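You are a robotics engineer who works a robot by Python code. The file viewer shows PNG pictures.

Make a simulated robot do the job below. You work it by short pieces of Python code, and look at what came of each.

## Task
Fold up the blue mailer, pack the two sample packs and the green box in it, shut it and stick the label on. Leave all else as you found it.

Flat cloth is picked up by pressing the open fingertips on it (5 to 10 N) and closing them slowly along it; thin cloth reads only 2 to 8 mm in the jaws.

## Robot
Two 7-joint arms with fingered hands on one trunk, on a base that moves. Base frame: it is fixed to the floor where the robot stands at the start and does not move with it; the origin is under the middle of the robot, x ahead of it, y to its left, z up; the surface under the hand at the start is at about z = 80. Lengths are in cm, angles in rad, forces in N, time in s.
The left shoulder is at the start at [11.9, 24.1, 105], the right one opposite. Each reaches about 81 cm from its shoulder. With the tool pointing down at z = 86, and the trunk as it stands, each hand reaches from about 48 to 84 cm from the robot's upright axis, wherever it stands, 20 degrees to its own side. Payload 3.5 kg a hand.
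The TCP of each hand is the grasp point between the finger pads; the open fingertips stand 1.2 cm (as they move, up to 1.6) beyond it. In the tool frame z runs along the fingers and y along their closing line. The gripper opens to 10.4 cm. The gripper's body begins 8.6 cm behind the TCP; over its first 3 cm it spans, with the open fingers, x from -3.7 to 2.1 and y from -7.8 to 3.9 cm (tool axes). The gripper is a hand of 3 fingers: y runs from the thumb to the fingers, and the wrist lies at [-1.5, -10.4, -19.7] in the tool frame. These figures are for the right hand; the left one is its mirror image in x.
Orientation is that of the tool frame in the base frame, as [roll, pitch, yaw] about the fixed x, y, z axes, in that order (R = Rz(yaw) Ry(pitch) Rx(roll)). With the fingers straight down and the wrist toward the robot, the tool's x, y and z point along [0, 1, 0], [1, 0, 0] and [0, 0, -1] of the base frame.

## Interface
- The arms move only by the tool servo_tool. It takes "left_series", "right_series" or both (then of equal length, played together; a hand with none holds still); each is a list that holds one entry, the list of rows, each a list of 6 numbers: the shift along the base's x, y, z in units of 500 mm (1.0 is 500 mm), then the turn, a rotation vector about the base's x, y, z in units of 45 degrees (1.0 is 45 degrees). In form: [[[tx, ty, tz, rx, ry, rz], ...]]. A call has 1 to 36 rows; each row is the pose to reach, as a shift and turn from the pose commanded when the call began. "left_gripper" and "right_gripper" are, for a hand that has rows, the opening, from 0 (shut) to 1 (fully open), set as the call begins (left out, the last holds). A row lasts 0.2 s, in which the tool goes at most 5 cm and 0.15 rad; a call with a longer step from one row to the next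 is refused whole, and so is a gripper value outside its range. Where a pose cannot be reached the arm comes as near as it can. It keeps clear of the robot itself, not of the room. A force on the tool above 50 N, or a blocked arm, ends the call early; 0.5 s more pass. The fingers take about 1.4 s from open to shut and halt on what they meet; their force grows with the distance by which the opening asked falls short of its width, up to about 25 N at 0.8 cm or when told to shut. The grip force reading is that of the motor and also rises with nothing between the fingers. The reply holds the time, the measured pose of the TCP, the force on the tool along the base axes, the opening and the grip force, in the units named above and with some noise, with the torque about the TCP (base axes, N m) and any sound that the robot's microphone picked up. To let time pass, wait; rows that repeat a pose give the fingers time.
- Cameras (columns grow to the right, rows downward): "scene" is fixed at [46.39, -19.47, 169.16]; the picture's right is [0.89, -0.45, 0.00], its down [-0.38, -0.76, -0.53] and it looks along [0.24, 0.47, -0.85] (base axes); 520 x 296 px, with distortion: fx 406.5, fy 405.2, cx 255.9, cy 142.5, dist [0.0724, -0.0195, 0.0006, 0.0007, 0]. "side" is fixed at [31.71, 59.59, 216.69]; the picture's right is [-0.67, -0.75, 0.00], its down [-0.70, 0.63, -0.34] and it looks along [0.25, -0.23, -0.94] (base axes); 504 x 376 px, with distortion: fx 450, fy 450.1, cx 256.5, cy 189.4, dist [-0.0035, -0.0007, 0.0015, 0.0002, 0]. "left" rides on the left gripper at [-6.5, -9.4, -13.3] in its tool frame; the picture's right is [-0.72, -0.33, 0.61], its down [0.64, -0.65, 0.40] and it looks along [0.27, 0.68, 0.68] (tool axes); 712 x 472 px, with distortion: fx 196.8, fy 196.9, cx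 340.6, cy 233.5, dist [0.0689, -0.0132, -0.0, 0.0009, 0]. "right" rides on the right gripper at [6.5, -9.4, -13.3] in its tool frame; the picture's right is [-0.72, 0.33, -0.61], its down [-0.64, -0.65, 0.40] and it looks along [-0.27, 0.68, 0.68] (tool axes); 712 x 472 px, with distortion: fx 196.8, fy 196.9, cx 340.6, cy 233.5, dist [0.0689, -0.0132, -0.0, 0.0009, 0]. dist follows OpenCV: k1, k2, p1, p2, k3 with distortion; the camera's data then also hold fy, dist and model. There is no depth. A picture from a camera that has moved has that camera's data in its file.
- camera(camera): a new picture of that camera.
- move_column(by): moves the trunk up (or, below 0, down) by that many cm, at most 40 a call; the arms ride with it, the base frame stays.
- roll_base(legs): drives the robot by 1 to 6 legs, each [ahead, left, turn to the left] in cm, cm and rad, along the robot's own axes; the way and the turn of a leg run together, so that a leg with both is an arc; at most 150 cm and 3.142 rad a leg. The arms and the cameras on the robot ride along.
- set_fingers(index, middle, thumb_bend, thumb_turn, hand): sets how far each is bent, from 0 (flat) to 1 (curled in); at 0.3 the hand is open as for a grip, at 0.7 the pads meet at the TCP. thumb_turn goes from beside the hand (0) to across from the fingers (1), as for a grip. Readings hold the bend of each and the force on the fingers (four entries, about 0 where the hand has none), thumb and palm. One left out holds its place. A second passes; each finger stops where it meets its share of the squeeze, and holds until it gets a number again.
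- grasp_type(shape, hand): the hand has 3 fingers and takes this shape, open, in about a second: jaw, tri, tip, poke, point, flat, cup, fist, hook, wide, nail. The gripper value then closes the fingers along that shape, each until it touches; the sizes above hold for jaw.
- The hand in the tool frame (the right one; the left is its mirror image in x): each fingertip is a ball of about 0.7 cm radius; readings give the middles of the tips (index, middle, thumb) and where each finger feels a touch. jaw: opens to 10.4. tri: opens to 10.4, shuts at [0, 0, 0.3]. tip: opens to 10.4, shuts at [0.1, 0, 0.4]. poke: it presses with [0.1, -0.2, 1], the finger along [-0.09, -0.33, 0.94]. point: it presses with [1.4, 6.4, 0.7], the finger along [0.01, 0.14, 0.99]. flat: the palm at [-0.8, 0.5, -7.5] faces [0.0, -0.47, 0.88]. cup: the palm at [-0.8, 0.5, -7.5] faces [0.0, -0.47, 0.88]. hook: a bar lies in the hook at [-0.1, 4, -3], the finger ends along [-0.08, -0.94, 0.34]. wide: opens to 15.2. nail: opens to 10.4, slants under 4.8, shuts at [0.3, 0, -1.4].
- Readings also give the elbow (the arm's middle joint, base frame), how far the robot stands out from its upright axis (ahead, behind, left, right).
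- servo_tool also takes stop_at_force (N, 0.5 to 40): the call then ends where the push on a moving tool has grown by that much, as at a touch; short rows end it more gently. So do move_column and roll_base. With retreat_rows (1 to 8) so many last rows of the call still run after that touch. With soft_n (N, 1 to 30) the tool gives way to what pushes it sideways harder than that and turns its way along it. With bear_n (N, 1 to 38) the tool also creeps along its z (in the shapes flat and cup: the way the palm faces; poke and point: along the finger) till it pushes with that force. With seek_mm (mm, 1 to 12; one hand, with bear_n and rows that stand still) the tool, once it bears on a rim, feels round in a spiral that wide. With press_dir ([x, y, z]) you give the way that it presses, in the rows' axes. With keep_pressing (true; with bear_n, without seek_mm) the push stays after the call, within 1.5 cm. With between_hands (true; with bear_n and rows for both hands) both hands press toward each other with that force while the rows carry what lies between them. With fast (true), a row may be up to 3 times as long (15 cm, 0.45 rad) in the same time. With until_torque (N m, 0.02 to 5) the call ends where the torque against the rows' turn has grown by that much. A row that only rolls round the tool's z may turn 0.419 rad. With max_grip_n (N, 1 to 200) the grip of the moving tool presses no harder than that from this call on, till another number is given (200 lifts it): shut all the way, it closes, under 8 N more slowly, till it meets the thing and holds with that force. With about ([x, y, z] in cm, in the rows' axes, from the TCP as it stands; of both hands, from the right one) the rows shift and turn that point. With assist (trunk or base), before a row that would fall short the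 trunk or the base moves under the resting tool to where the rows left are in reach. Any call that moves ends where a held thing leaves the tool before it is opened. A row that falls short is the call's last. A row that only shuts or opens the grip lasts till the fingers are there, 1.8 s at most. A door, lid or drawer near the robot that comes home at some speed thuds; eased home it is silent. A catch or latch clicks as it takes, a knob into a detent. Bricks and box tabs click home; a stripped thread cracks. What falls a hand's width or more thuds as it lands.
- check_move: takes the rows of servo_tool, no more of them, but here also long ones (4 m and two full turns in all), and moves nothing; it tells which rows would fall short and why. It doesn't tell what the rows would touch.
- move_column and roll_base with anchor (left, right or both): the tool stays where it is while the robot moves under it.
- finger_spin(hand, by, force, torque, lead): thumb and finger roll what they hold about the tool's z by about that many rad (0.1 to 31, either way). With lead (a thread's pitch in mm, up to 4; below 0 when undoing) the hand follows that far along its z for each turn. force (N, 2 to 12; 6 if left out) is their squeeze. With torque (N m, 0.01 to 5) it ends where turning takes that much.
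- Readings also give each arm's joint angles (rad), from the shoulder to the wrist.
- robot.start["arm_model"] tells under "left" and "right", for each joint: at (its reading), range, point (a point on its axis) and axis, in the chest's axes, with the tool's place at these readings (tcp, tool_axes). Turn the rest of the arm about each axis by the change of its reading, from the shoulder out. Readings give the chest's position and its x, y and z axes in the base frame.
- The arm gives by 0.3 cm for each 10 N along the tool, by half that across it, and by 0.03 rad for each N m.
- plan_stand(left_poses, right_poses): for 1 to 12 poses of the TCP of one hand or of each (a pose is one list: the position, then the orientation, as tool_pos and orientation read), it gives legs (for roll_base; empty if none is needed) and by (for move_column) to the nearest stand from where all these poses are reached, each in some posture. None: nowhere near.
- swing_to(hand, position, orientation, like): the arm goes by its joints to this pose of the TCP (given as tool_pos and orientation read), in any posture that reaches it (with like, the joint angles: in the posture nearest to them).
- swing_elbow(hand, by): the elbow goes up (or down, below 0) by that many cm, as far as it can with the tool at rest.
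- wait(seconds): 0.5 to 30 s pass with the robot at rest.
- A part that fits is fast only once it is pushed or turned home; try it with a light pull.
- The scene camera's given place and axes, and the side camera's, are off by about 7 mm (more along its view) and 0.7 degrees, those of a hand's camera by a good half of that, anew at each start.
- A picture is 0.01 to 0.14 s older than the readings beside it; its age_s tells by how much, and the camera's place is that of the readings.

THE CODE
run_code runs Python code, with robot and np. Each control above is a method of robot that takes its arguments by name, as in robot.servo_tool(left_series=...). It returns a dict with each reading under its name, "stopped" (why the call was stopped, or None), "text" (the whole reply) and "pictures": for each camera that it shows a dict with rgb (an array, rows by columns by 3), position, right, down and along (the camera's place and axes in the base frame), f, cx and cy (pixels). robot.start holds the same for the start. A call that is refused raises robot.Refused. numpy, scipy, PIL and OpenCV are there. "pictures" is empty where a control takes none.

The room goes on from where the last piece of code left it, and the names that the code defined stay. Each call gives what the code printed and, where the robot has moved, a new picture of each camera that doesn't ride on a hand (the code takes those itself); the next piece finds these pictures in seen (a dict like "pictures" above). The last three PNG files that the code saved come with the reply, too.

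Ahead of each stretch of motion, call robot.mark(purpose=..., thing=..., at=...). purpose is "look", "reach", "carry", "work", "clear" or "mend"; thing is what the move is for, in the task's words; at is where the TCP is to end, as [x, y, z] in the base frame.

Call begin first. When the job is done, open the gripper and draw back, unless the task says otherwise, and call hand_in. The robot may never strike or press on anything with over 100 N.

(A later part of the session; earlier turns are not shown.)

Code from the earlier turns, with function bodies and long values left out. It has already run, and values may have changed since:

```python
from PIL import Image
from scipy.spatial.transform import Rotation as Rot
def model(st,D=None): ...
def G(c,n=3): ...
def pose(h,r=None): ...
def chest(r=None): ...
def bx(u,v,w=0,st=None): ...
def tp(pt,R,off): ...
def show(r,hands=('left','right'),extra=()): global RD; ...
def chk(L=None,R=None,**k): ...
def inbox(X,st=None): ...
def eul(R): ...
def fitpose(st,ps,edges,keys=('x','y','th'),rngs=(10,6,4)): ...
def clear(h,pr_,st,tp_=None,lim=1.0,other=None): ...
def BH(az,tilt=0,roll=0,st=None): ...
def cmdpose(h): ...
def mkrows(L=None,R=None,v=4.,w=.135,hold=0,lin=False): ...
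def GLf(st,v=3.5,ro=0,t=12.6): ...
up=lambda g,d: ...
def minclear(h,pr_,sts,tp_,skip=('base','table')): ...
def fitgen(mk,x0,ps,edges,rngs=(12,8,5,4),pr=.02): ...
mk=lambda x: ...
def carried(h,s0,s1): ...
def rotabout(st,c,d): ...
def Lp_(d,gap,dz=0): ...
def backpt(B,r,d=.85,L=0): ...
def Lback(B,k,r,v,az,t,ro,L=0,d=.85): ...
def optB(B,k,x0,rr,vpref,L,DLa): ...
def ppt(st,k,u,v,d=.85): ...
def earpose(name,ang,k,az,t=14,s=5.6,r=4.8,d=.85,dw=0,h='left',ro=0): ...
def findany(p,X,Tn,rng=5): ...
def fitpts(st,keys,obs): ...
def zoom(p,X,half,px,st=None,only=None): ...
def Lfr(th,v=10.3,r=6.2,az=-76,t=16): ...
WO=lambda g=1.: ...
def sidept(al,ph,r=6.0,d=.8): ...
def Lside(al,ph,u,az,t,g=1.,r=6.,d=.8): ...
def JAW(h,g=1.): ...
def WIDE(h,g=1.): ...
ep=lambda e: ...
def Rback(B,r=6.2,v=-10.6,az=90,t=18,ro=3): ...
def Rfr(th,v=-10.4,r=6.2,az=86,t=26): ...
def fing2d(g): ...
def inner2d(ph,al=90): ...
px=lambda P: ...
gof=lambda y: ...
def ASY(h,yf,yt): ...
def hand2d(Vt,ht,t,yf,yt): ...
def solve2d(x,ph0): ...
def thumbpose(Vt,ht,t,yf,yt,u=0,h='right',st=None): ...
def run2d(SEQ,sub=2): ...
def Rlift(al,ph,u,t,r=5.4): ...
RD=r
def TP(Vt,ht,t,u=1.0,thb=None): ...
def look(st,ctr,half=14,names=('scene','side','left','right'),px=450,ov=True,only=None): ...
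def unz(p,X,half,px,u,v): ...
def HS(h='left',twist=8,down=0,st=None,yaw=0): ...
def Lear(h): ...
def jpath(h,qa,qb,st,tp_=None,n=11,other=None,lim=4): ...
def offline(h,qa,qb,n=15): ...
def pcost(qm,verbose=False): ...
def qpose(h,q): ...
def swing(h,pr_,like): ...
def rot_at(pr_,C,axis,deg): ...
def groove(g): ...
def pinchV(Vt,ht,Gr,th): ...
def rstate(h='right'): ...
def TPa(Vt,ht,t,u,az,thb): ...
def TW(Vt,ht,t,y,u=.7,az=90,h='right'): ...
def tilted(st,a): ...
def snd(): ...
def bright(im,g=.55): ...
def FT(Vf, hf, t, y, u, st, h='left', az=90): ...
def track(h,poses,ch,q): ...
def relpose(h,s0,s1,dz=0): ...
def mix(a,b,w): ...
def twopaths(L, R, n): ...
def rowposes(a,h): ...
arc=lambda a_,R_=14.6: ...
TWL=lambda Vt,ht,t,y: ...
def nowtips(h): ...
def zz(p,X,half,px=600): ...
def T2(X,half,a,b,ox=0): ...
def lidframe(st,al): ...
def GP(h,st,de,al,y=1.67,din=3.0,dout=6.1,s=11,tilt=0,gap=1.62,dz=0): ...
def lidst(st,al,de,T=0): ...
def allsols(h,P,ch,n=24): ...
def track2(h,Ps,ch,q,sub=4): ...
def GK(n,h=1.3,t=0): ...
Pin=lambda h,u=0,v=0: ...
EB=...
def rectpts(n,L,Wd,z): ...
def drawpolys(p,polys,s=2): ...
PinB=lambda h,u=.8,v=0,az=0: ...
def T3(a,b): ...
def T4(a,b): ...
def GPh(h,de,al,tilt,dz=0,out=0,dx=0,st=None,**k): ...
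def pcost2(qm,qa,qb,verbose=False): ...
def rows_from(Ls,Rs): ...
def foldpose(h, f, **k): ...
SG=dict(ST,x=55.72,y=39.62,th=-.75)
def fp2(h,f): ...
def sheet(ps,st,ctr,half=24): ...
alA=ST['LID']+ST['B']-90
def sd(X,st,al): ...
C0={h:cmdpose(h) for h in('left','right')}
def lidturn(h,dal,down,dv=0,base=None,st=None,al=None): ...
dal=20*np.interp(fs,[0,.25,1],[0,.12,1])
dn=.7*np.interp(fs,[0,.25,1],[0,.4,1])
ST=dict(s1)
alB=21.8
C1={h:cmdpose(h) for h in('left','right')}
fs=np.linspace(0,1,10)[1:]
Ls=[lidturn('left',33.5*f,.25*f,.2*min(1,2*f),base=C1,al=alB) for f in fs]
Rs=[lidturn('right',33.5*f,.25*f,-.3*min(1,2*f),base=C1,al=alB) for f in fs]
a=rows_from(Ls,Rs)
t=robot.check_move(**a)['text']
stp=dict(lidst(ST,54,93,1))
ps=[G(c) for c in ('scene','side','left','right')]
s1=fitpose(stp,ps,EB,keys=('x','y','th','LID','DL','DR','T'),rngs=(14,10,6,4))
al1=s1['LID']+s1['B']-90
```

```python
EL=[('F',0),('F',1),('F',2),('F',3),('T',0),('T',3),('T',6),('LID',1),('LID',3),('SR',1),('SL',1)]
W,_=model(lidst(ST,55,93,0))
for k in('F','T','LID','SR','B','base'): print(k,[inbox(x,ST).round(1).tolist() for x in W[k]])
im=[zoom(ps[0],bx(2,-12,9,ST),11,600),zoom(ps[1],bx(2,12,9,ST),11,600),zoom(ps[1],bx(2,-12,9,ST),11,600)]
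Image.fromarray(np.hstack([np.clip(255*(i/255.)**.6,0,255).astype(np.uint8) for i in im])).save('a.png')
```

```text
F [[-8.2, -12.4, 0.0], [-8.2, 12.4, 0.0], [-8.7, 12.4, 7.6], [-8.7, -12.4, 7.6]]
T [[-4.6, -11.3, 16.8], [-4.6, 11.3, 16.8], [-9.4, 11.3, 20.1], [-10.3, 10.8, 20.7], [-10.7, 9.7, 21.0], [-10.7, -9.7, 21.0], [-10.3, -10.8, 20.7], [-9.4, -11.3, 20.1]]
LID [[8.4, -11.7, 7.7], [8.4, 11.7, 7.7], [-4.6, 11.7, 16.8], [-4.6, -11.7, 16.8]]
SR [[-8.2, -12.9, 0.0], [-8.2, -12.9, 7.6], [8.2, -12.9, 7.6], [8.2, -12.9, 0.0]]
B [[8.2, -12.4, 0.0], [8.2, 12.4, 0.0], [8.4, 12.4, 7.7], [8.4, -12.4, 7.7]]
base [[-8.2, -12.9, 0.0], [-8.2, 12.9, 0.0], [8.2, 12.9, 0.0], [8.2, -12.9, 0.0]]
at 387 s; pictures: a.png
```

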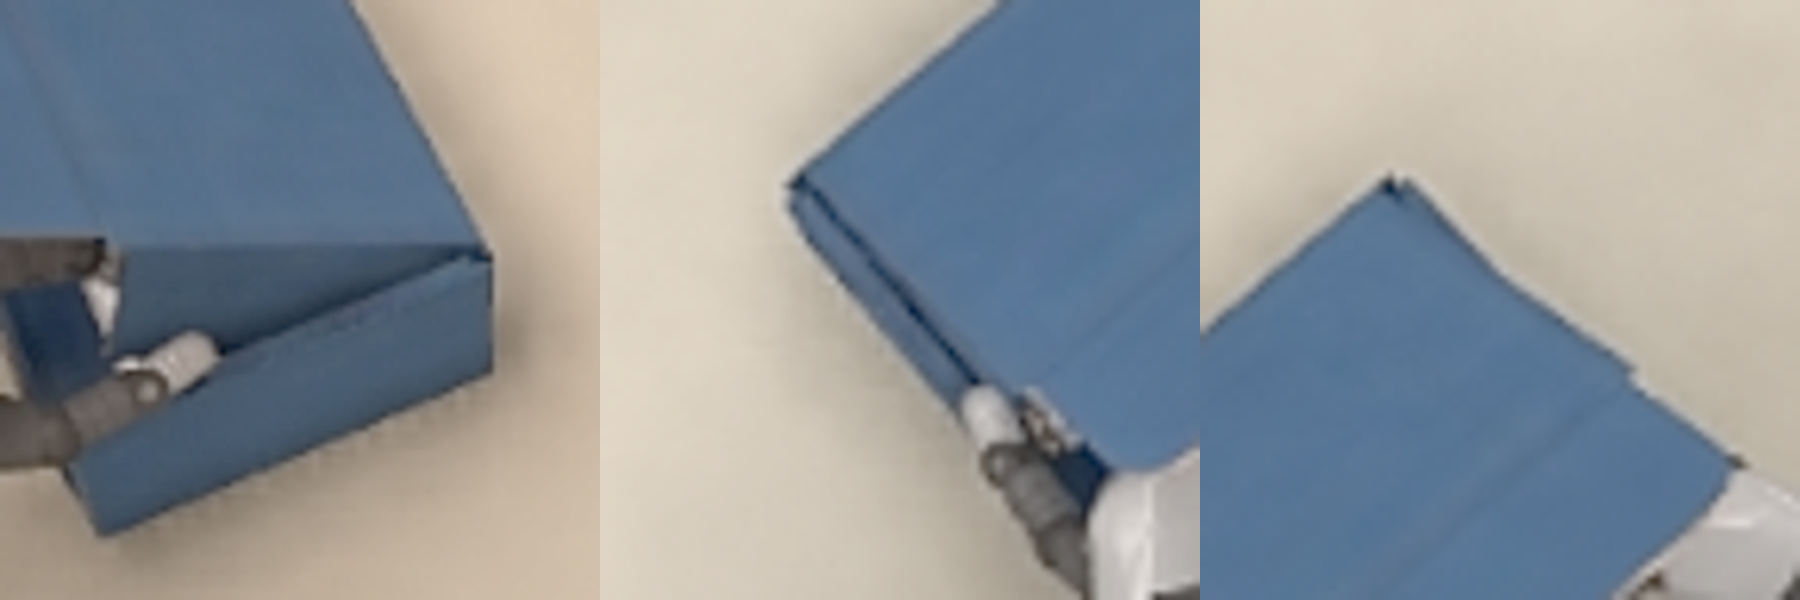

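```python
EL=[('B',2),('LID',1),('LID',3),('T',1),('T',4),('T',7),('SR',0),('SR',2),('SR',3),('SL',3),('F',0),('F',1),('F',3)]
s0=dict(lidst(ST,54,92,0),x=55.4)
s2=fitpose(s0,ps,EL,keys=('x','y','th','LID','T'),rngs=(10,6,4))
s3=fitpose(s2,ps,EL,keys=('x','y','th','LID','T','B','z'),rngs=(6,4))
only=['F','T','LID','SR','SL','B']
Image.fromarray(np.vstack([np.hstack([zoom(ps[i],bx(-1,0,10,ST),20,800,s2,only) for i in (0,1)]),np.hstack([zoom(ps[i],bx(-7,0,10,ST),26,800,s2,only) for i in (2,3)])])).save('a.png')
for h in('left','right'):
    p,R=pose(h); T_=nowtips(h); print(h,[inbox(p+R@t,s2).round(2).tolist() for t in T_])
```

```text
n [63, 39, 22, 22] med 0.49 {'x': 55.9, 'y': 39.47, 'z': 80.1, 'th': -0.56, 'F': 86.5, 'B': 88.5, 'LID': 57.18, 'DL': 92, 'BL': 90, 'FL': 90, 'SL': 90, 'PL': 90, 'IL': 90, 'BR': 90, 'FR': 90, 'SR': 90, 'PR': 90, 'IR': 90, 'DR': 92, 'T': -4.6}
n [63, 38, 12, 21] med 0.37 {'x': 55.52, 'y': 39.45, 'z': 80.12, 'th': -0.63, 'F': 86.5, 'B': 84.78, 'LID': 60.59, 'DL': 92, 'BL': 90, 'FL': 90, 'SL': 90, 'PL': 90, 'IL': 90, 'BR': 90, 'FR': 90, 'SR': 90, 'PR': 90, 'IR': 90, 'DR': 92, 'T': -1.77}
left [[-2.4, 9.81, 10.0], [-1.81, 10.81, 11.3], [-3.02, 12.2, 8.8]]
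right [[-2.6, -10.1, 9.7], [-1.79, -10.99, 11.2], [-3.08, -12.1, 8.8]]
at 387 s; pictures: scene, side, a.png
```

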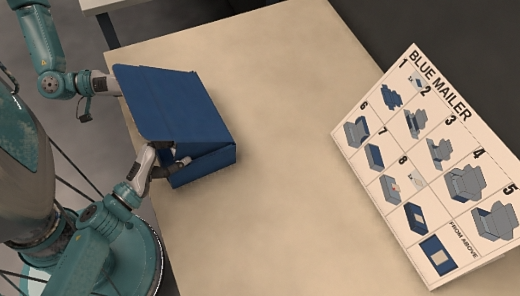

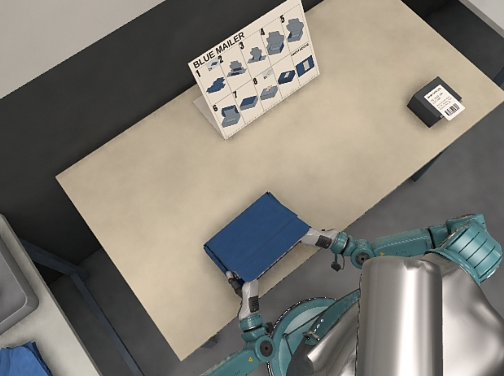

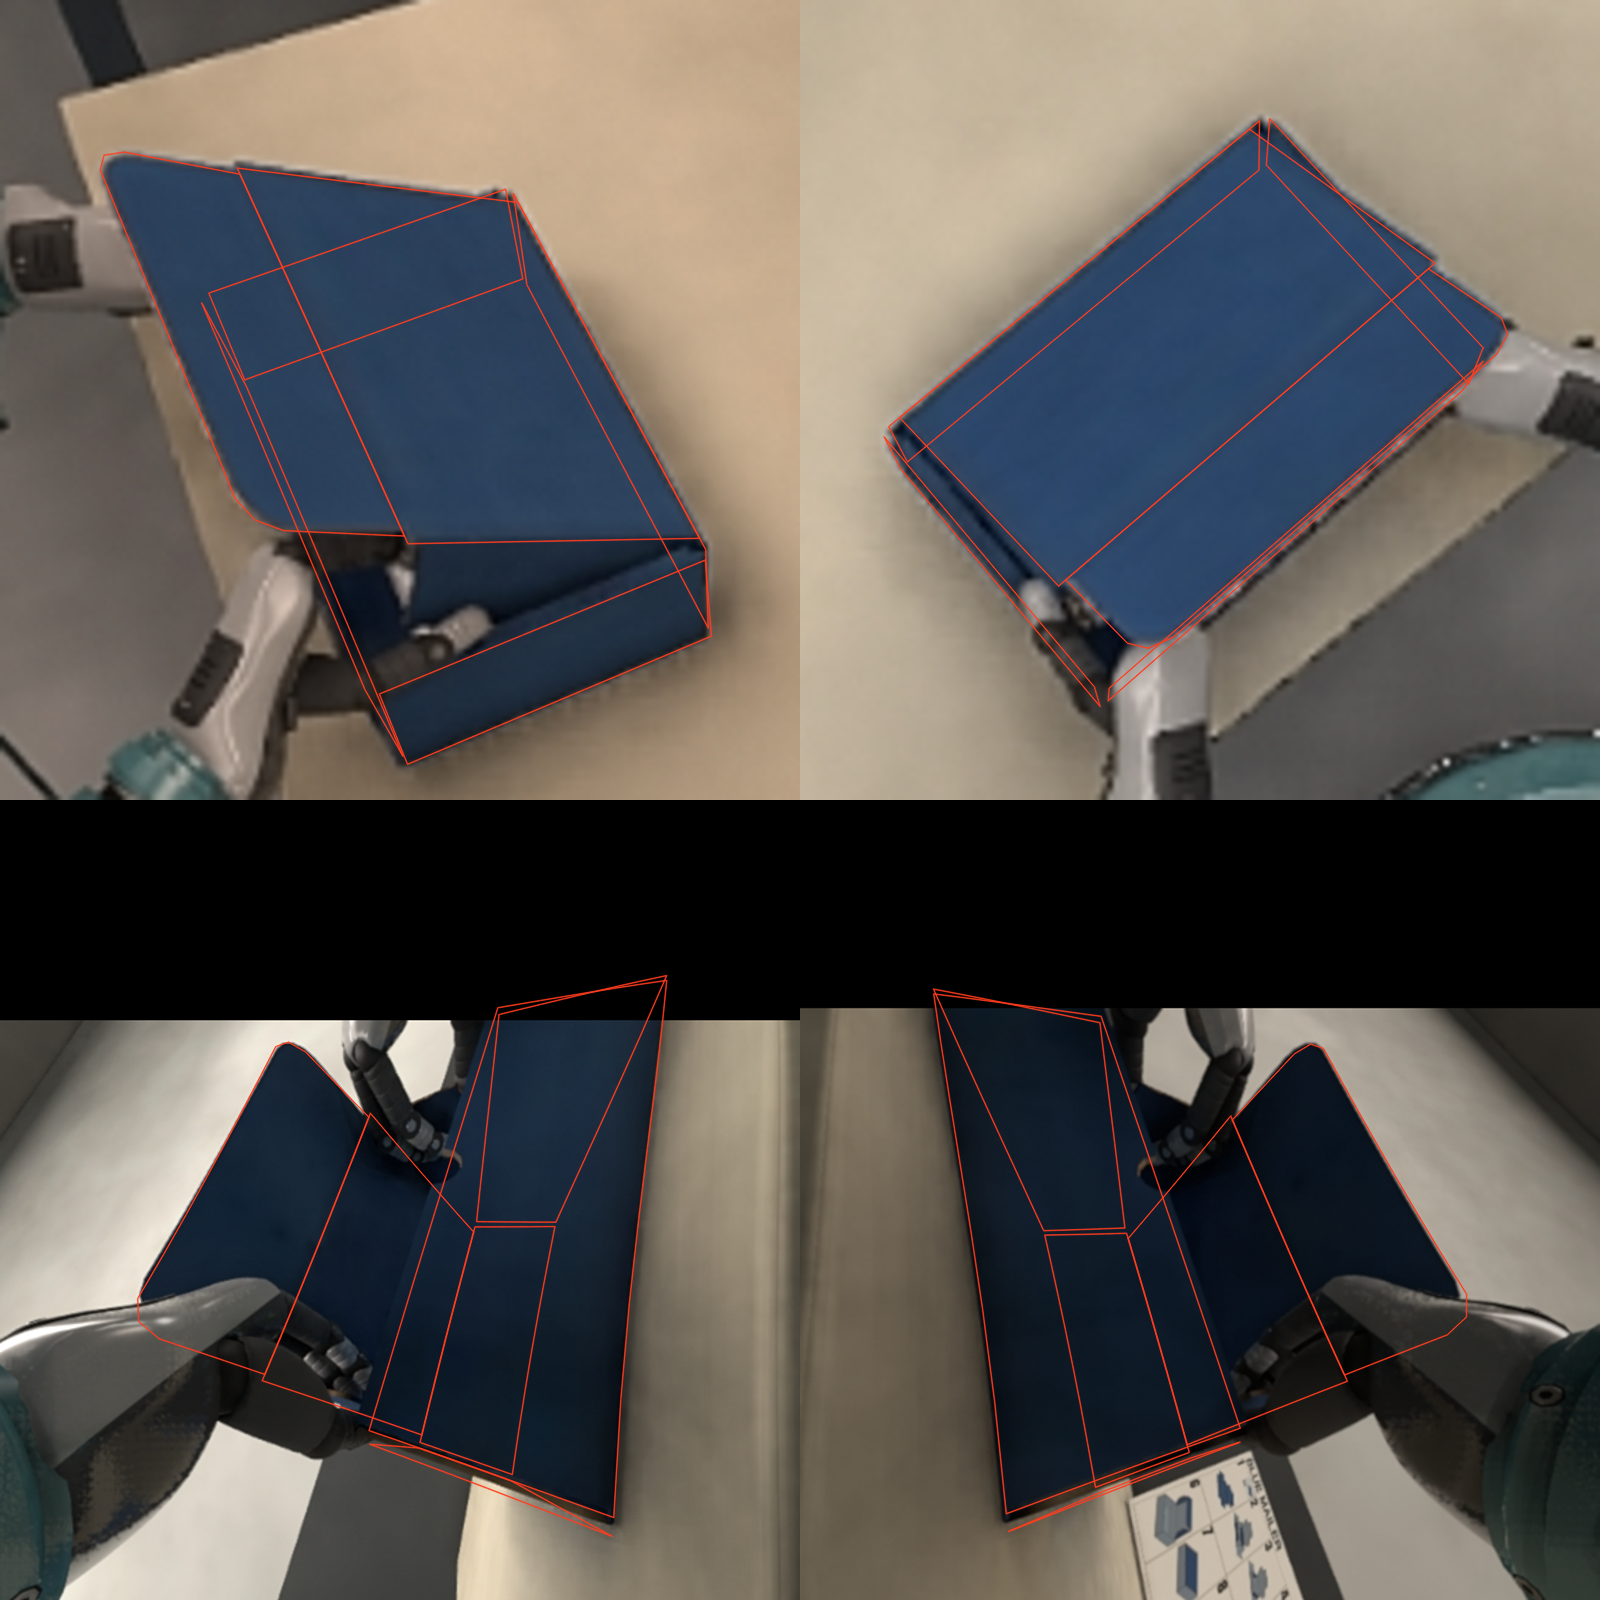

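```python
ST=dict(s3,z=80.1); SN=dict(ST,B=87.)   # SN: back wall relaxed
def tuckpt(st,al,T,r=6.0,off=.8,v=3.):
    H,es,ni,ev=lidframe(st,al); t=np.radians(T); et=es*np.cos(t)+ni*np.sin(t); nt=-es*np.sin(t)+ni*np.cos(t)
    return H+15.93*es+r*et-off*nt+v*ev
def TP(al,T,tilt,az=25,y=3.8,r=6.0,off=.8,v=3.,st=None,roll=0):
    st=st or SN; return tp(tuckpt(st,al,T,r,off,v),BH(az,tilt,roll,st),WIDE('right',gof(y))[2])
ch=chest(); qr=np.array(RD['right_joint angles']); ql=np.array(RD['left_joint angles'])
print(ch[0],pose('right')[1].round(2))
for az in(10,25,40):
  for dx,dz in((0,0),(-5,0),(-10,0),(0,8),(-5,-8)):
    c2=(ch[0]+[dx,0,dz],ch[1])
    Ps=[TP(50,0,0,az),TP(53,0,0,az),TP(53,34,10,az),TP(53,60,20,az),TP(53,85,30,az),TP(55,103,34,az),TP(66,100,30,az,r=5)]
    print(az,dx,dz,track2('right',Ps,c2,np.array([1.2,.6,-1.2,2.,.3,-1.3,1.]))[0])
```

```text
[ 15.61  39.81 127.37] [[-0.25  0.28  0.93]
 [ 0.75  0.66  0.  ]
 [-0.61  0.69 -0.38]]
10 0 0 ['0.44(j4)', '0.43(j4)', '0.32(j6)', '0.15(j6)', '0.33(j4)', '0.41(j4)', '0.48(j4)']
10 -5 0 ['0.55(j6)', '0.55(j6)', '0.41(j6)', '0.30(j6)', '0.45(j4)', '0.51(j4)', '0.55(j2)']
10 -10 0 ['0.60(j2)', '0.60(j2)', '0.52(j6)', '0.44(j6)', '0.55(j2)', '0.57(j2)', '0.57(j2)']
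10 0 8 ['0.43(j6)', '0.43(j6)', '0.30(j6)', '0.47(j4)', '0.53(j4)', '0.58(j2)', '0.57(j2)']
10 -5 -8 ['0.59(j6)', '0.57(j4)', '0.39(j4)', '0.32(j6)', '0.21(j6)', '0.35(j4)', '0.40(j4)']
25 0 0 ['0.42(j4)', '0.41(j4)', '0.28(j4)', '0.26(j4)', '0.27(j4)', '0.34(j4)', '0.41(j4)']
25 -5 0 ['0.59(j4)', '0.57(j4)', '0.42(j4)', '0.39(j4)', '0.39(j4)', '0.45(j4)', '0.52(j4)']
25 -10 0 ['0.64(j2)', '0.65(j2)', '0.59(j4)', '0.54(j4)', '0.54(j4)', '0.59(j4)', '0.66(j4)']
25 0 8 ['0.51(j4)', '0.50(j4)', '0.43(j4)', '0.43(j4)', '0.48(j4)', '0.58(j4)', '0.67(j4)']
25 -5 -8 ['0.59(j4)', '0.56(j4)', '0.36(j4)', '0.28(j4)', '0.27(j4)', '0.28(j4)', '0.33(j4)']
40 0 0 ['0.43(j4)', '0.41(j4)', '0.28(j4)', '0.25(j4)', '0.25(j4)', '0.32(j4)', '0.39(j4)']
40 -5 0 ['0.61(j4)', '0.58(j4)', '0.43(j4)', '0.39(j4)', '0.39(j4)', '0.45(j4)', '0.52(j4)']
40 -10 0 ['0.67(j2)', '0.67(j2)', '0.60(j4)', '0.55(j4)', '0.55(j4)', '0.61(j4)', '0.68(j4)']
40 0 8 ['0.52(j4)', '0.51(j4)', '0.42(j4)', '0.42(j4)', '0.46(j4)', '0.56(j4)', '0.65(j4)']
40 -5 -8 ['0.60(j4)', '0.57(j4)', '0.37(j4)', '0.27(j4)', '0.26(j4)', '0.28(j4)', '0.33(j4)']
at 387 s; pictures: none, as the robot has not moved
```

```python
st55=lidst(ST,55.4,88,-1)
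H,es,ni,ev=lidframe(ST,55.4)
def slerpR(Ra,Rb,w): return Rot.from_rotvec(w*Rot.from_matrix(Rb@Ra.T).as_rotvec()).as_matrix()@Ra
p0,R0r=cmdpose('right')
Tg=TP(51,0,22,y=3.2,r=5.9)
Rw=[(p0+2.5*es-.3*ev,R0r),(p0+6*es-.9*ev,R0r),(p0+8*es-5.5*ev-1*ni,slerpR(R0r,Tg[1],.15)),(bx(-8,-15.5,21,ST),slerpR(R0r,Tg[1],.5)),(bx(-7,-8,25.5,ST),slerpR(R0r,Tg[1],.85)),(Tg[0]+[0,-2,2],Tg[1]),Tg]
print([inbox(w[0],ST).round(1).tolist() for w in Rw])
tl=nowtips('left')
for y in(2.1,):
    a=mkrows(R=Rw,v=3.5)
    for P in rowposes(a,'right'): print(inbox(P[0],ST).round(1),clear('right',P,st55,WIDE('right',gof(y)),lim=1.2,other=pose('left')+(tl,)))
chk(R=Rw+[TP(53,34,26,y=3.8),TP(53,60,30),TP(53,85,32),TP(55,103,34),TP(66,100,30,r=5)])
print(track2('right',[pose('right')]+Rw,ch,qr))
def LH(press=0,out=0,lift=0,tw=3.5,down=17,yaw=10,y=4.85,um=3.6,st=None):
    st=st or SN; return tp(bx(um,12.65+out,8.45-press+lift,st),HS('left',tw,down,st,yaw),WIDE('left',gof(y))[1])
P=LH(); print([inbox(P[0]+P[1]@t,ST).round(2).tolist() for t in WIDE('left',gof(4.85))],clear('left',P,lidst(SN,51,88,0),WIDE('left',gof(4.85)),lim=1.2,other=Tg+(WIDE('right',gof(3.2)),)))
print(np.degrees(Rot.from_matrix(P[1]@pose('left')[1].T).magnitude()))
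p0,R0l=cmdpose('left')
Lw=[(p0+2.5*es+.3*ev,R0l),(p0+6*es+.9*ev,R0l),(p0+7*es+5*ev,slerpR(R0l,P[1],.2)),(bx(-3,18,12,ST),slerpR(R0l,P[1],.7)),LH(out=3,lift=1.5),LH(lift=.5),P]
print(track2('left',[pose('left')]+Lw,ch,ql)); chk(L=Lw)
```

```text
[[-4.7, -11.5, 11.1], [-7.6, -12.1, 13.1], [-8.7, -16.7, 15.1], [-8.0, -15.5, 21.0], [-7.0, -8.0, 25.5], [-5.2, 2.2, 25.5], [-5.2, 4.2, 23.5]]
[ -3.9 -11.3  10.6] {'FR:thumb': 0.7, 'SR:thumb': 0.5, 'PR:thumb': 0.5, 'IR:thumb': 0.6, 'LID:middle': 0.7, 'T:middle': 0.7, 'DR:middle': 0.2, 'DR:thumb': -0.2}
[ -6.4 -11.7  12.2] {'T:middle': 0.8, 'DR:middle': 0.3, 'DR:thumb': 1.1}
[ -8.1 -13.4  13.8] {'T:middle': 0.5}
[ -8.6 -16.2  14.7] {}
[ -8.6 -16.6  16.6] {}
[ -8.3 -16.1  18.9] {}
[ -8.  -15.5  21. ] {}
[ -7.7 -13.9  22.9] {}
[ -7.4 -11.3  24.6] {}
[-7.1 -8.4 25.5] {}
[-6.5 -5.4 25.5] {}
[-5.8 -2.4 25.5] {}
[-5.3  0.6 25.5] {}
[-5.2  3.3 24.7] {}
[-5.2  4.2 23.5] {}
17 rows: right hand would fall short: row 6, 7, 8, 9, 10, 11, 12, 13, 14, 15 (row 6: joint 4 at its end (1 is at the shoulder); short by 1.3 cm and 0.07 rad; another posture of the arm reaches the last pose; with assist the robot looks for a place from which the rows are in reach)
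right fingertips at the last pose, as now bent (base frame): [[51.3, 44.8, 91.8], [52.6, 43.6, 91.9], [49.9, 43.3, 90.8]]
(['0.65(j4)', '0.56(j4)', '0.44(j4)', '0.25(j4)', 'X7', 'X13', 'X7', '0.12(j4)'], [array([ 0.1,  0.7, -1.2,  1.9, -1.7, -0.8,  1.5]), array([ 0.1,  0.8, -1.2,  2. , -1.7, -0.9,  1.5]), array([ 0. ,  0.8, -1.2,  2.1, -1.7, -0.9,  1.4]), array([-0. ,  1. , -1.1,  2.3, -1.6, -0.9,  1.4]), array([ 0. ,  1.1, -0.9,  2.5, -0.8, -0.9,  1. ]), array([ 0.2,  0.5, -0.7,  2.5, -0.1, -1.5,  0.4]), array([ 0.5,  0.1, -1. ,  2.4, -0.2, -1.7,  0.6]), array([ 0.5,  0.1, -1. ,  2.3, -0.2, -1.6,  0.6])])
[[3.59, 12.14, 10.07], [3.6, 12.65, 8.45], [-6.04, 10.74, 8.94]] {'FL:thumb': 1.1, 'BL:middle': 0.3, 'SL:middle': 0.1, 'SL:thumb': 1.1, 'PL:middle': 0.1, 'PL:thumb': 0.9, 'IL:middle': 0.2, 'IL:thumb': 0.9, 'LID:index': 0.6, 'DL:index': -0.4, 'DL:middle': 0.1, 'DL:thumb': -0.1}
116.52301406411898
(['0.64(j4)', '0.55(j4)', '0.43(j4)', '0.30(j4)', 'X1', 'X24', 'X24', 'X22'], [array([ 0.3,  0.7, -1.3,  1.9, -1.6, -0.9,  1.4]), array([ 0.2,  0.8, -1.3,  2. , -1.6, -0.9,  1.4]), array([ 0.1,  0.8, -1.3,  2.1, -1.7, -0.9,  1.3]), array([ 0.1,  1.1, -1.2,  2.2, -1.5, -0.9,  1.8]), array([ 0. ,  1.1, -0.8,  2. , -1.6, -0.3,  3. ]), array([ 1. ,  1. , -2. ,  1.8, -1.6, -0.7,  3. ]), array([ 0.8,  1. , -1.7,  1.8, -1.6, -0.6,  3. ]), array([ 0.8,  1. , -1.8,  1.8, -1.6, -0.6,  3. ])])
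20 rows: every row is in reach
left fingertips at the last pose, as now bent (base frame): [[55.7, 50.9, 89.9], [56.1, 51.4, 88.3], [53.1, 50.9, 88.9]]
at 387 s; pictures: scene, side
```

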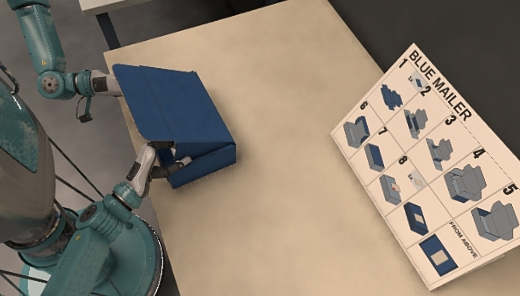

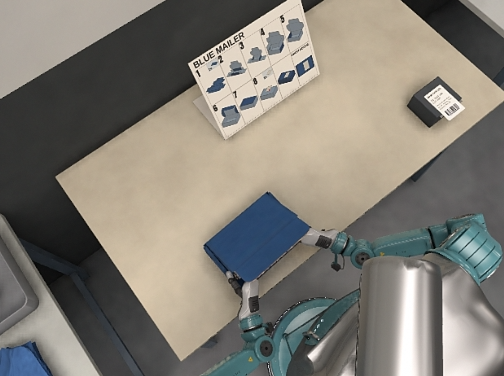

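```python
def lidpt(st,al,s,off,v):
    H,es,ni,ev=lidframe(st,al); return H+s*es-off*ni+v*ev
def LH(al=52,s=1.8,off=.8,V=10.2,y=6.65,hth=8.75,down=12,yaw=-2,st=None,d=(0,0,0)):
    st=st or SN; M=lidpt(st,al,s,off,V); T_=WIDE('left',gof(y))
    f=lambda tw:inbox((lambda P:P[0]+P[1]@T_[2])(tp(M,HS('left',tw,down,st,yaw),T_[1])),st)[2]-hth
    tws=np.linspace(-10,25,36); tw=np.interp(0,[f(t) for t in tws][::-1],tws[::-1])
    P=tp(M,HS('left',tw,down,st,yaw),T_[1]); return P[0]+bx(*d,st)-bx(0,0,0,st),P[1]
P=LH(); TL=WIDE('left',gof(6.65))
print([inbox(P[0]+P[1]@t,ST).round(2).tolist() for t in TL],clear('left',P,lidst(SN,52,88,0),TL,lim=1.2,other=Tg+(WIDE('right',gof(3.2)),)))
p0,R0l=cmdpose('left')
Lw=[(p0+2.5*es+.3*ev,R0l),(p0+6*es+.9*ev,R0l),(p0+7*es+5*ev,slerpR(R0l,P[1],.2)),(bx(-3,18,12,ST),slerpR(R0l,P[1],.7)),LH(d=(0,4,1.2)),LH(d=(0,1,.3)),P]
chk(L=Lw+[rot_at(P,lidpt(SN,52,1.8,.8,10.2),[0,0,1],-12)])
p0,R0r=cmdpose('right')
for tilt in(10,20):
    Tg=TP(51,0,tilt,y=3.2,r=5.9,v=4)
    Rw=[(p0+2.5*es-.3*ev,R0r),(p0+6*es-.9*ev,R0r),(bx(-6.5,-16,13.5,ST),slerpR(R0r,Tg[1],.15)),(bx(-2,-16,17,ST),slerpR(R0r,Tg[1],.55)),(bx(-1,-10,21.5,ST),slerpR(R0r,Tg[1],.9)),(Tg[0]+[2,-4,1.5],Tg[1]),Tg]
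    chk(R=Rw+[TP(53,34,tilt+5,y=3.8,v=4),TP(53,60,26,v=4),TP(53,85,31,v=4),TP(55,103,34,v=4),TP(66,100,30,r=5,v=4)])
    print(track2('right',[pose('right')]+Rw,ch,qr)[0])
```

```text
[[7.46, 9.85, 11.03], [7.68, 10.2, 9.38], [-5.72, 10.56, 8.75]] {'FL:thumb': 0.9, 'B:middle': 1.2, 'SL:thumb': 1.0, 'PL:thumb': 0.7, 'IL:thumb': 0.7, 'LID:index': 1.2, 'LID:middle': 0.0, 'DL:index': 1.2, 'DL:middle': 0.3, 'DL:thumb': -0.6}
22 rows: left hand would fall short: row 12, 13, 14, 15, 16, 17, 18, 19 (row 12: joint 7 at its end (1 is at the shoulder); short by 0.4 cm and 0.052 rad; another posture of the arm reaches the last pose; with assist the robot looks for a place from which the rows are in reach)
left fingertips at the last pose, as now bent (base frame): [[57.7, 50.2, 90.3], [58.4, 50.3, 88.7], [55.4, 51.2, 89.1]]
20 rows: right hand would fall short: row 17, 18, 19, 20 (row 17: the arm would meet the robot's body; short by 0.9 cm and 0.087 rad; another posture of the arm reaches the last pose; with assist the robot looks for a place from which the rows are in reach)
right fingertips at the last pose, as now bent (base frame): [[51.3, 45.8, 91.8], [52.6, 44.6, 91.9], [49.9, 44.3, 90.8]]
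['0.65(j4)', '0.56(j4)', '0.44(j4)', '0.31(j4)', '0.09(j4)', '0.06(j4)', '0.12(j4)', '0.26(j4)']
18 rows: right hand would fall short: row 15, 16, 17, 18 (row 15: the arm would meet the robot's body; short by 2.6 cm and 0.052 rad; another posture of the arm reaches the last pose; with assist the robot looks for a place from which the rows are in reach)
right fingertips at the last pose, as now bent (base frame): [[51.3, 45.8, 91.8], [52.6, 44.6, 91.9], [49.9, 44.3, 90.8]]
['0.65(j4)', '0.56(j4)', '0.44(j4)', '0.33(j4)', '0.13(j4)', '0.05(j4)', '0.06(j4)', '0.17(j4)']
at 387 s; pictures: scene, side
```

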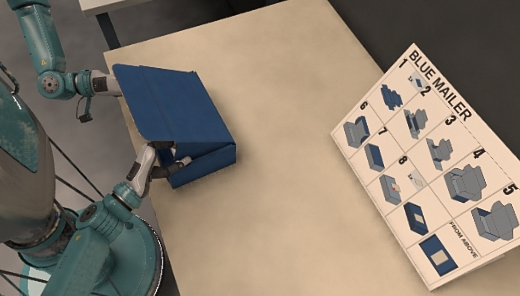

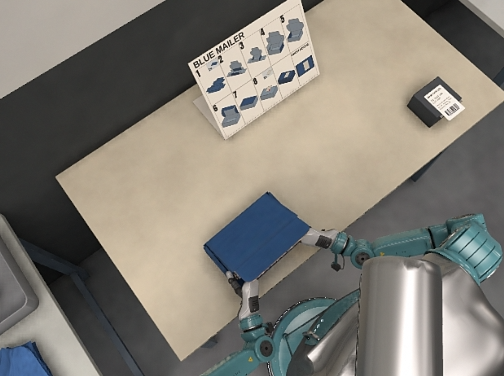

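```python
P=LH(y=6.95,V=10.6)
for dx in(0,-5,-10):
    c2=(ch[0]+[dx,0,0],ch[1]); print(dx); o=allsols('left',P,c2)
    if o is not None: print(o)
```

```text
0
[array([ 0.89,  0.84, -1.78,  1.48, -2.15, -0.67, -1.81]), array([ 0.03,  0.22, -0.05,  1.48,  1.79, -0.91, -0.33]), array([ 0.66,  0.84, -1.44,  1.48,  0.67,  0.55,  1.52])]
-5
[array([ 0.99,  0.72, -1.86,  1.29, -2.17, -0.72, -1.65]), array([ 0.76,  0.74, -1.46,  1.29,  0.56,  0.59,  1.71]), array([ 0.26,  0.41, -0.38,  1.29, -0.98,  0.72,  2.66]), array([ 0.21,  0.18, -0.03,  1.29,  1.75, -0.96, -0.35]), array([ 1.27, -0.3 ,  2.4 ,  1.29, -0.37, -1.83, -1.31])]
-10
[array([ 0.81,  0.6 , -1.38,  1.02,  0.33,  0.65,  1.96]), array([ 0.41,  0.19, -0.1 ,  1.02,  1.84, -0.95, -0.44]), array([ 1.07,  0.59, -1.93,  1.02, -2.2 , -0.79, -1.46])]
at 387 s; pictures: none, as the robot has not moved
```

```python
p0,R0r=cmdpose('right')
def rightpath(tilt=15,vv=5):
    Tg=TP(51,0,tilt,y=3.2,r=5.9,v=vv)
    Rw=[(p0+2.5*es-.3*ev,R0r),(p0+6*es-.9*ev,R0r),(bx(-7.5,-16,14,ST),slerpR(R0r,Tg[1],.15)),(bx(-4.5,-15.5,19,ST),slerpR(R0r,Tg[1],.55)),(bx(-3.5,-8.5,23.5,ST),slerpR(R0r,Tg[1],.9)),(Tg[0]+[.6,-3,1.8],Tg[1]),Tg]
    return Rw,[TP(53,34,tilt+5,y=3.8,v=vv),TP(53,60,26,v=vv),TP(53,85,31,v=vv),TP(55,103,34,v=vv),TP(66,100,30,r=5,v=vv)]
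A_,B_=rightpath()
for dx in(5,8,11):
    sh=lambda P:(P[0]+[dx,0,0],P[1])
    print(dx); chk(R=[sh(P) for P in [(p0,R0r)]+A_+B_])
for P,(al,T) in zip(B_,[(53,34),(53,60),(53,85),(55,103),(66,100)]):
    print(al,T,clear('right',P,lidst(SN,al,88,T),WIDE('right',gof(3.8)),lim=1.2,other=LH(y=6.95,V=10.6)+(WIDE('left',gof(6.95)),)))
```

```text
5
20 rows: every row is in reach
right fingertips at the last pose, as now bent (base frame): [[56.3, 46.8, 91.8], [57.6, 45.6, 91.9], [54.9, 45.3, 90.8]]
8
21 rows: every row is in reach
right fingertips at the last pose, as now bent (base frame): [[59.3, 46.8, 91.8], [60.6, 45.6, 91.9], [57.9, 45.3, 90.8]]
11
21 rows: every row is in reach
right fingertips at the last pose, as now bent (base frame): [[62.3, 46.8, 91.8], [63.6, 45.6, 91.9], [60.9, 45.3, 90.8]]
53 34 {'T:thumb': -0.0}
53 60 {'LID:index': 0.9, 'LID:middle': 1.1, 'T:index': 0.9, 'T:middle': 1.1, 'T:thumb': -0.0}
53 85 {'LID:index': -0.1, 'LID:middle': 0.3, 'T:index': 0.4, 'T:middle': 1.1, 'T:thumb': -0.0}
55 103 {'LID:index': -0.2, 'LID:middle': 0.2, 'T:thumb': -0.0}
66 100 {'F:thumb': 1.1, 'LID:index': -0.1, 'LID:middle': 0.2, 'T:thumb': -0.0}
at 387 s; pictures: scene, side
```

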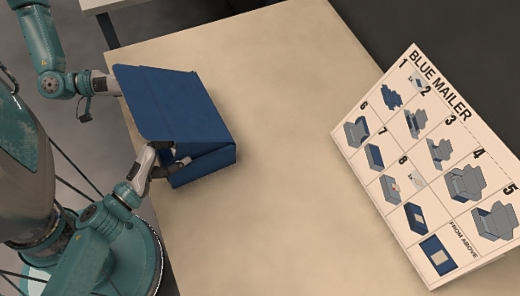

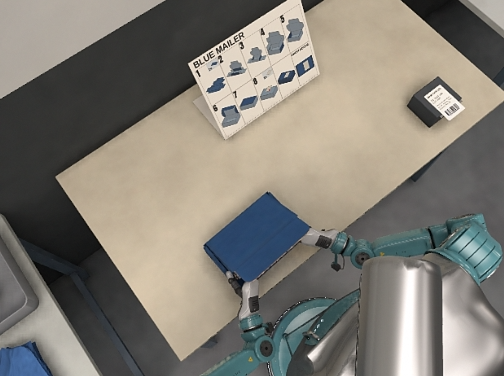

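```python
pb={h:pose(h) for h in('left','right')}
robot.mark(purpose='reach',thing='tuck flap of the mailer',at=[float(x) for x in A_[-1][0].round(1)])
r=show(robot.roll_base(legs=[[-6.,0,0]],anchor='both'),extra=('robot x, y, heading','chest position'))
ps=[G(c) for c in ('scene','side','left','right')]
s3=fitpose(ST,ps,EL,keys=('x','y','th','LID','T','B'),rngs=(8,6,4))
sheet(ps,s3,bx(-1,0,10,ST),22)
```

```text
t=389.8 stopped=None
 left p=[53.07, 50.53, 89.84] F=[-0.1, -0.1, 3.5] T=[0.1, -0.01, -0.02] open=1.16 ff=[0.0, 2.2, 0.0, 0.0, 4.3, 0.1] q=[ 0.91  0.66 -2.    1.75 -1.27 -1.27  1.58]
 right p=[52.77, 28.31, 89.82] F=[-2.8, 0.7, 5.6] T=[-0.15, 0.05, 0.01] open=1.24 ff=[0.1, 4.1, 0.0, 0.0, 8.5, 0.0] q=[ 0.16  0.61 -0.97  1.74 -1.79 -0.64  1.6 ]
  left_touch: [None, [1.44, 1.18, 0.4], [-0.2, -1.27, 0.38]]
  right_touch: [None, [-1.39, 1.06, 0.41], [0.09, -1.3, 0.29]]
  robot x, y, heading: [7.05, 39.8, -0.006]
  chest position: [9.69, 39.91, 127.41]
n [63, 38, 23, 21] med 0.46 {'x': 55.41, 'y': 39.5, 'z': 80.1, 'th': -0.58, 'F': 86.5, 'B': 82.79, 'LID': 62.78, 'DL': 92, 'BL': 90, 'FL': 90, 'SL': 90, 'PL': 90, 'IL': 90, 'BR': 90, 'FR': 90, 'SR': 90, 'PR': 90, 'IR': 90, 'DR': 92, 'T': -1.61}
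at 390 s; pictures: scene, side, a.png
```

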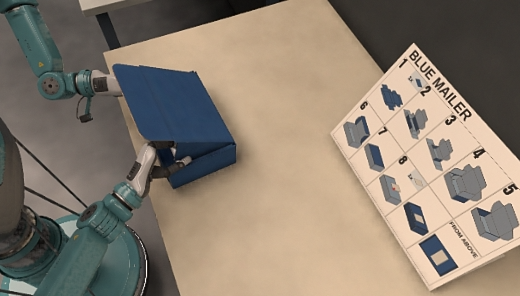

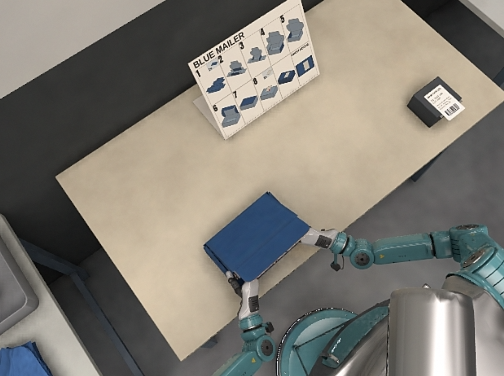

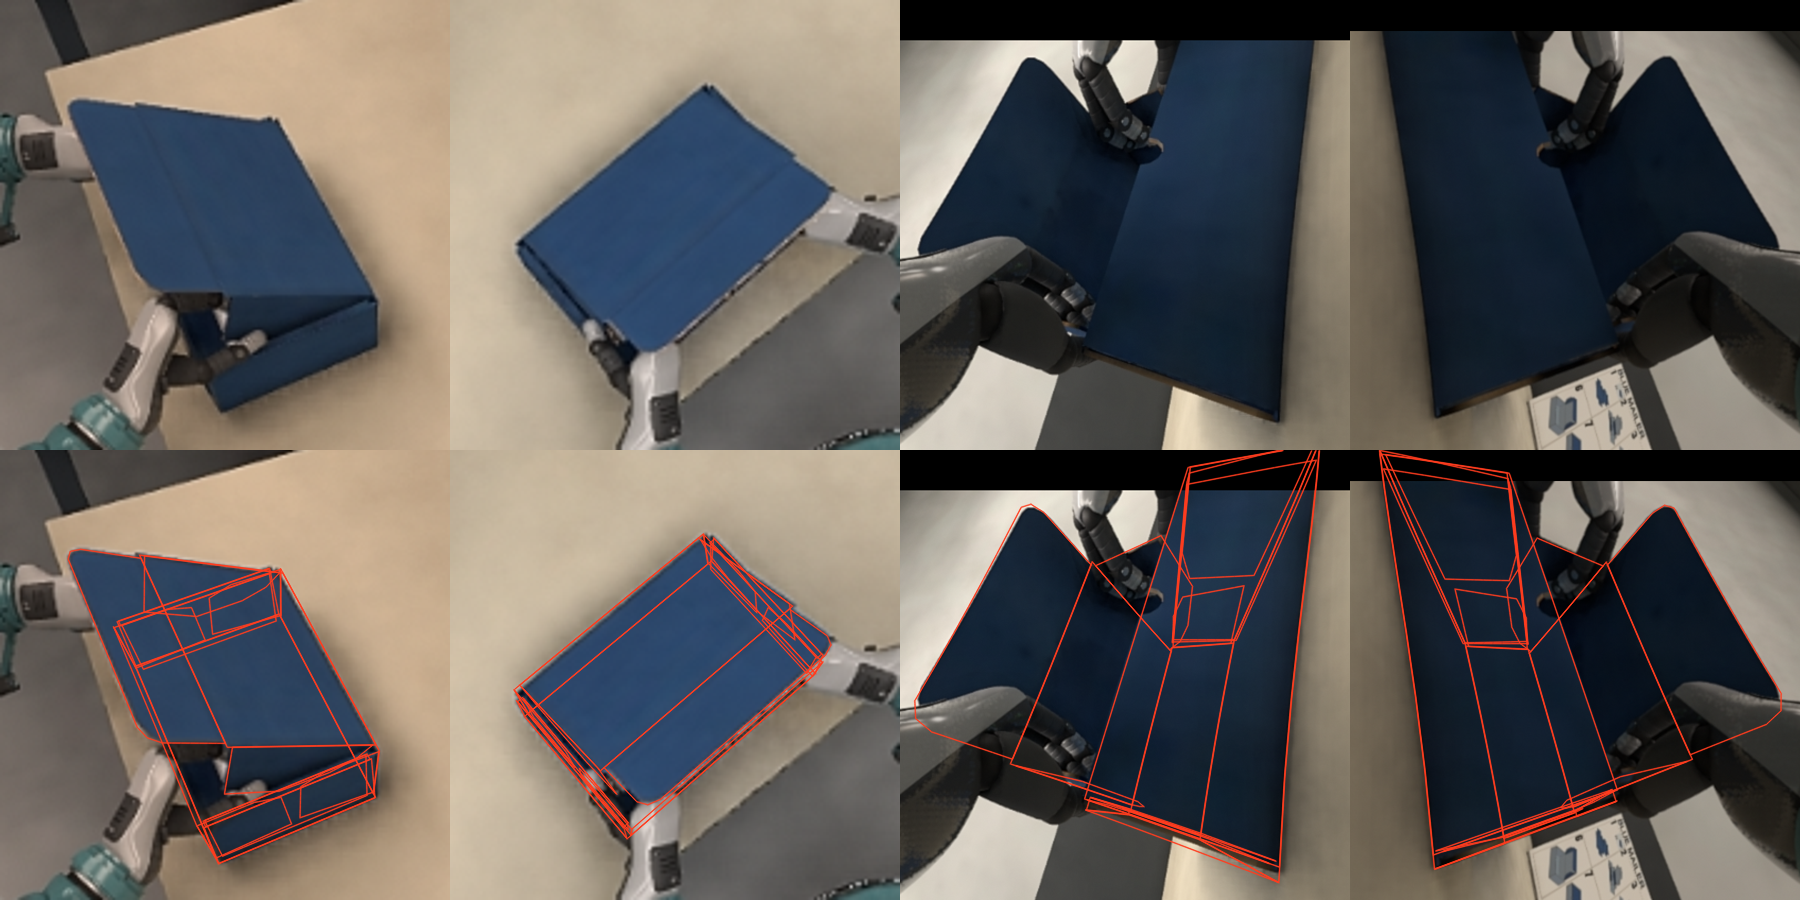

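```python
ST=dict(s3,B=84.5,LID=61); SN=dict(ST,B=86.5); H,es,ni,ev=lidframe(ST,55.5)
p0,R0r=cmdpose('right'); A_,B_=rightpath()
w=[(p0+.3*es-.25*ev-.2*ni,R0r),(p0+.9*es-.3*ev-.2*ni,R0r),(p0+3*es-.4*ev-.1*ni,R0r)]
a2=mkrows(R=[(p0+3*es-.4*ev-.1*ni,R0r)]+A_[1:4],v=3.)
w+= [P for P in rowposes(a2,'right') if np.linalg.norm(P[0]-p0)>4]
for P in w: print(inbox(P[0],ST).round(1),clear('right',P,lidst(ST,55.5,88,-1),WIDE('right',gof(2.1)),lim=.8))
a=rows_from(None,w)
t=robot.check_move(**a)['text']; print(t); assert 'short' not in t
robot.mark(purpose='reach',thing='tuck flap of the mailer',at=[float(x) for x in A_[-1][0].round(1)])
r=show(robot.servo_tool(**a,right_gripper=gof(2.1)))
ps=[G(c) for c in ('scene','side','left','right')]
s3=fitpose(ST,ps,EL,keys=('x','y','th','LID','T','B'),rngs=(10,6,4))
sheet(ps,s3,bx(-1,0,10,ST),22)
```

```text
[ -2.6 -11.5  10.1] {'FR:thumb': 0.3, 'SR:thumb': 0.0, 'PR:thumb': 0.0, 'IR:thumb': 0.2, 'LID:middle': 0.4, 'T:middle': 0.5, 'DR:middle': 0.1, 'DR:thumb': -0.3}
[ -3.1 -11.5  10.4] {'FR:thumb': 0.6, 'SR:thumb': 0.4, 'PR:thumb': 0.4, 'IR:thumb': 0.5, 'LID:middle': 0.4, 'T:middle': 0.4, 'DR:middle': 0.0, 'DR:thumb': -0.0}
[ -4.9 -11.6  11.5] {'LID:middle': 0.7, 'T:middle': 0.5, 'DR:middle': -0.1, 'DR:thumb': 0.3}
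[ -7.5 -12.1  13.1] {'T:middle': 0.7}
[ -7.5 -14.5  13.6] {'T:middle': 0.6}
[ -7.5 -16.   14.2] {}
[ -7.1 -16.   15.2] {'T:index': 0.8}
[ -6.4 -15.9  16.5] {}
[ -5.2 -15.7  18.1] {}
[ -4.5 -15.5  19. ] {}
right 10 rows, max step 3.0 cm 0.110 rad
every row is in reach
right fingertips at the last pose, as now bent (base frame): [[51.3, 25.1, 99.1], [52.5, 23.9, 99.9], [50.2, 23.3, 98.3]]
t=392.2 stopped=None
 left p=[53.09, 50.48, 89.86] F=[-0.4, -0.9, 2.2] T=[0.07, 0.01, 0.0] open=1.17 ff=[0.0, 3.3, 0.0, 0.1, 3.0, 0.0] q=[ 0.91  0.66 -2.    1.75 -1.27 -1.27  1.58]
 right p=[50.68, 24.21, 99.23] F=[-0.2, 0.0, -0.6] T=[0.01, 0.02, 0.0] open=2.81 ff=[0.0, 0.0, 0.0, 0.0, 0.0, 0.1] q=[ 0.32  0.92 -0.87  2.38 -0.27 -0.87  0.79]
  left_touch: [None, [1.49, 1.28, 0.53], [-0.22, -1.04, 0.33]]
  right joints allow a turn about the tool's z of: [1.571, -5.061]
n [61, 47, 25, 41] med 0.42 {'x': 55.21, 'y': 39.24, 'z': 80.1, 'th': -1.51, 'F': 86.5, 'B': 83.02, 'LID': 61.45, 'DL': 92, 'BL': 90, 'FL': 90, 'SL': 90, 'PL': 90, 'IL': 90, 'BR': 90, 'FR': 90, 'SR': 90, 'PR': 90, 'IR': 90, 'DR': 92, 'T': -0.77}
at 392 s; pictures: scene, side, a.png
```

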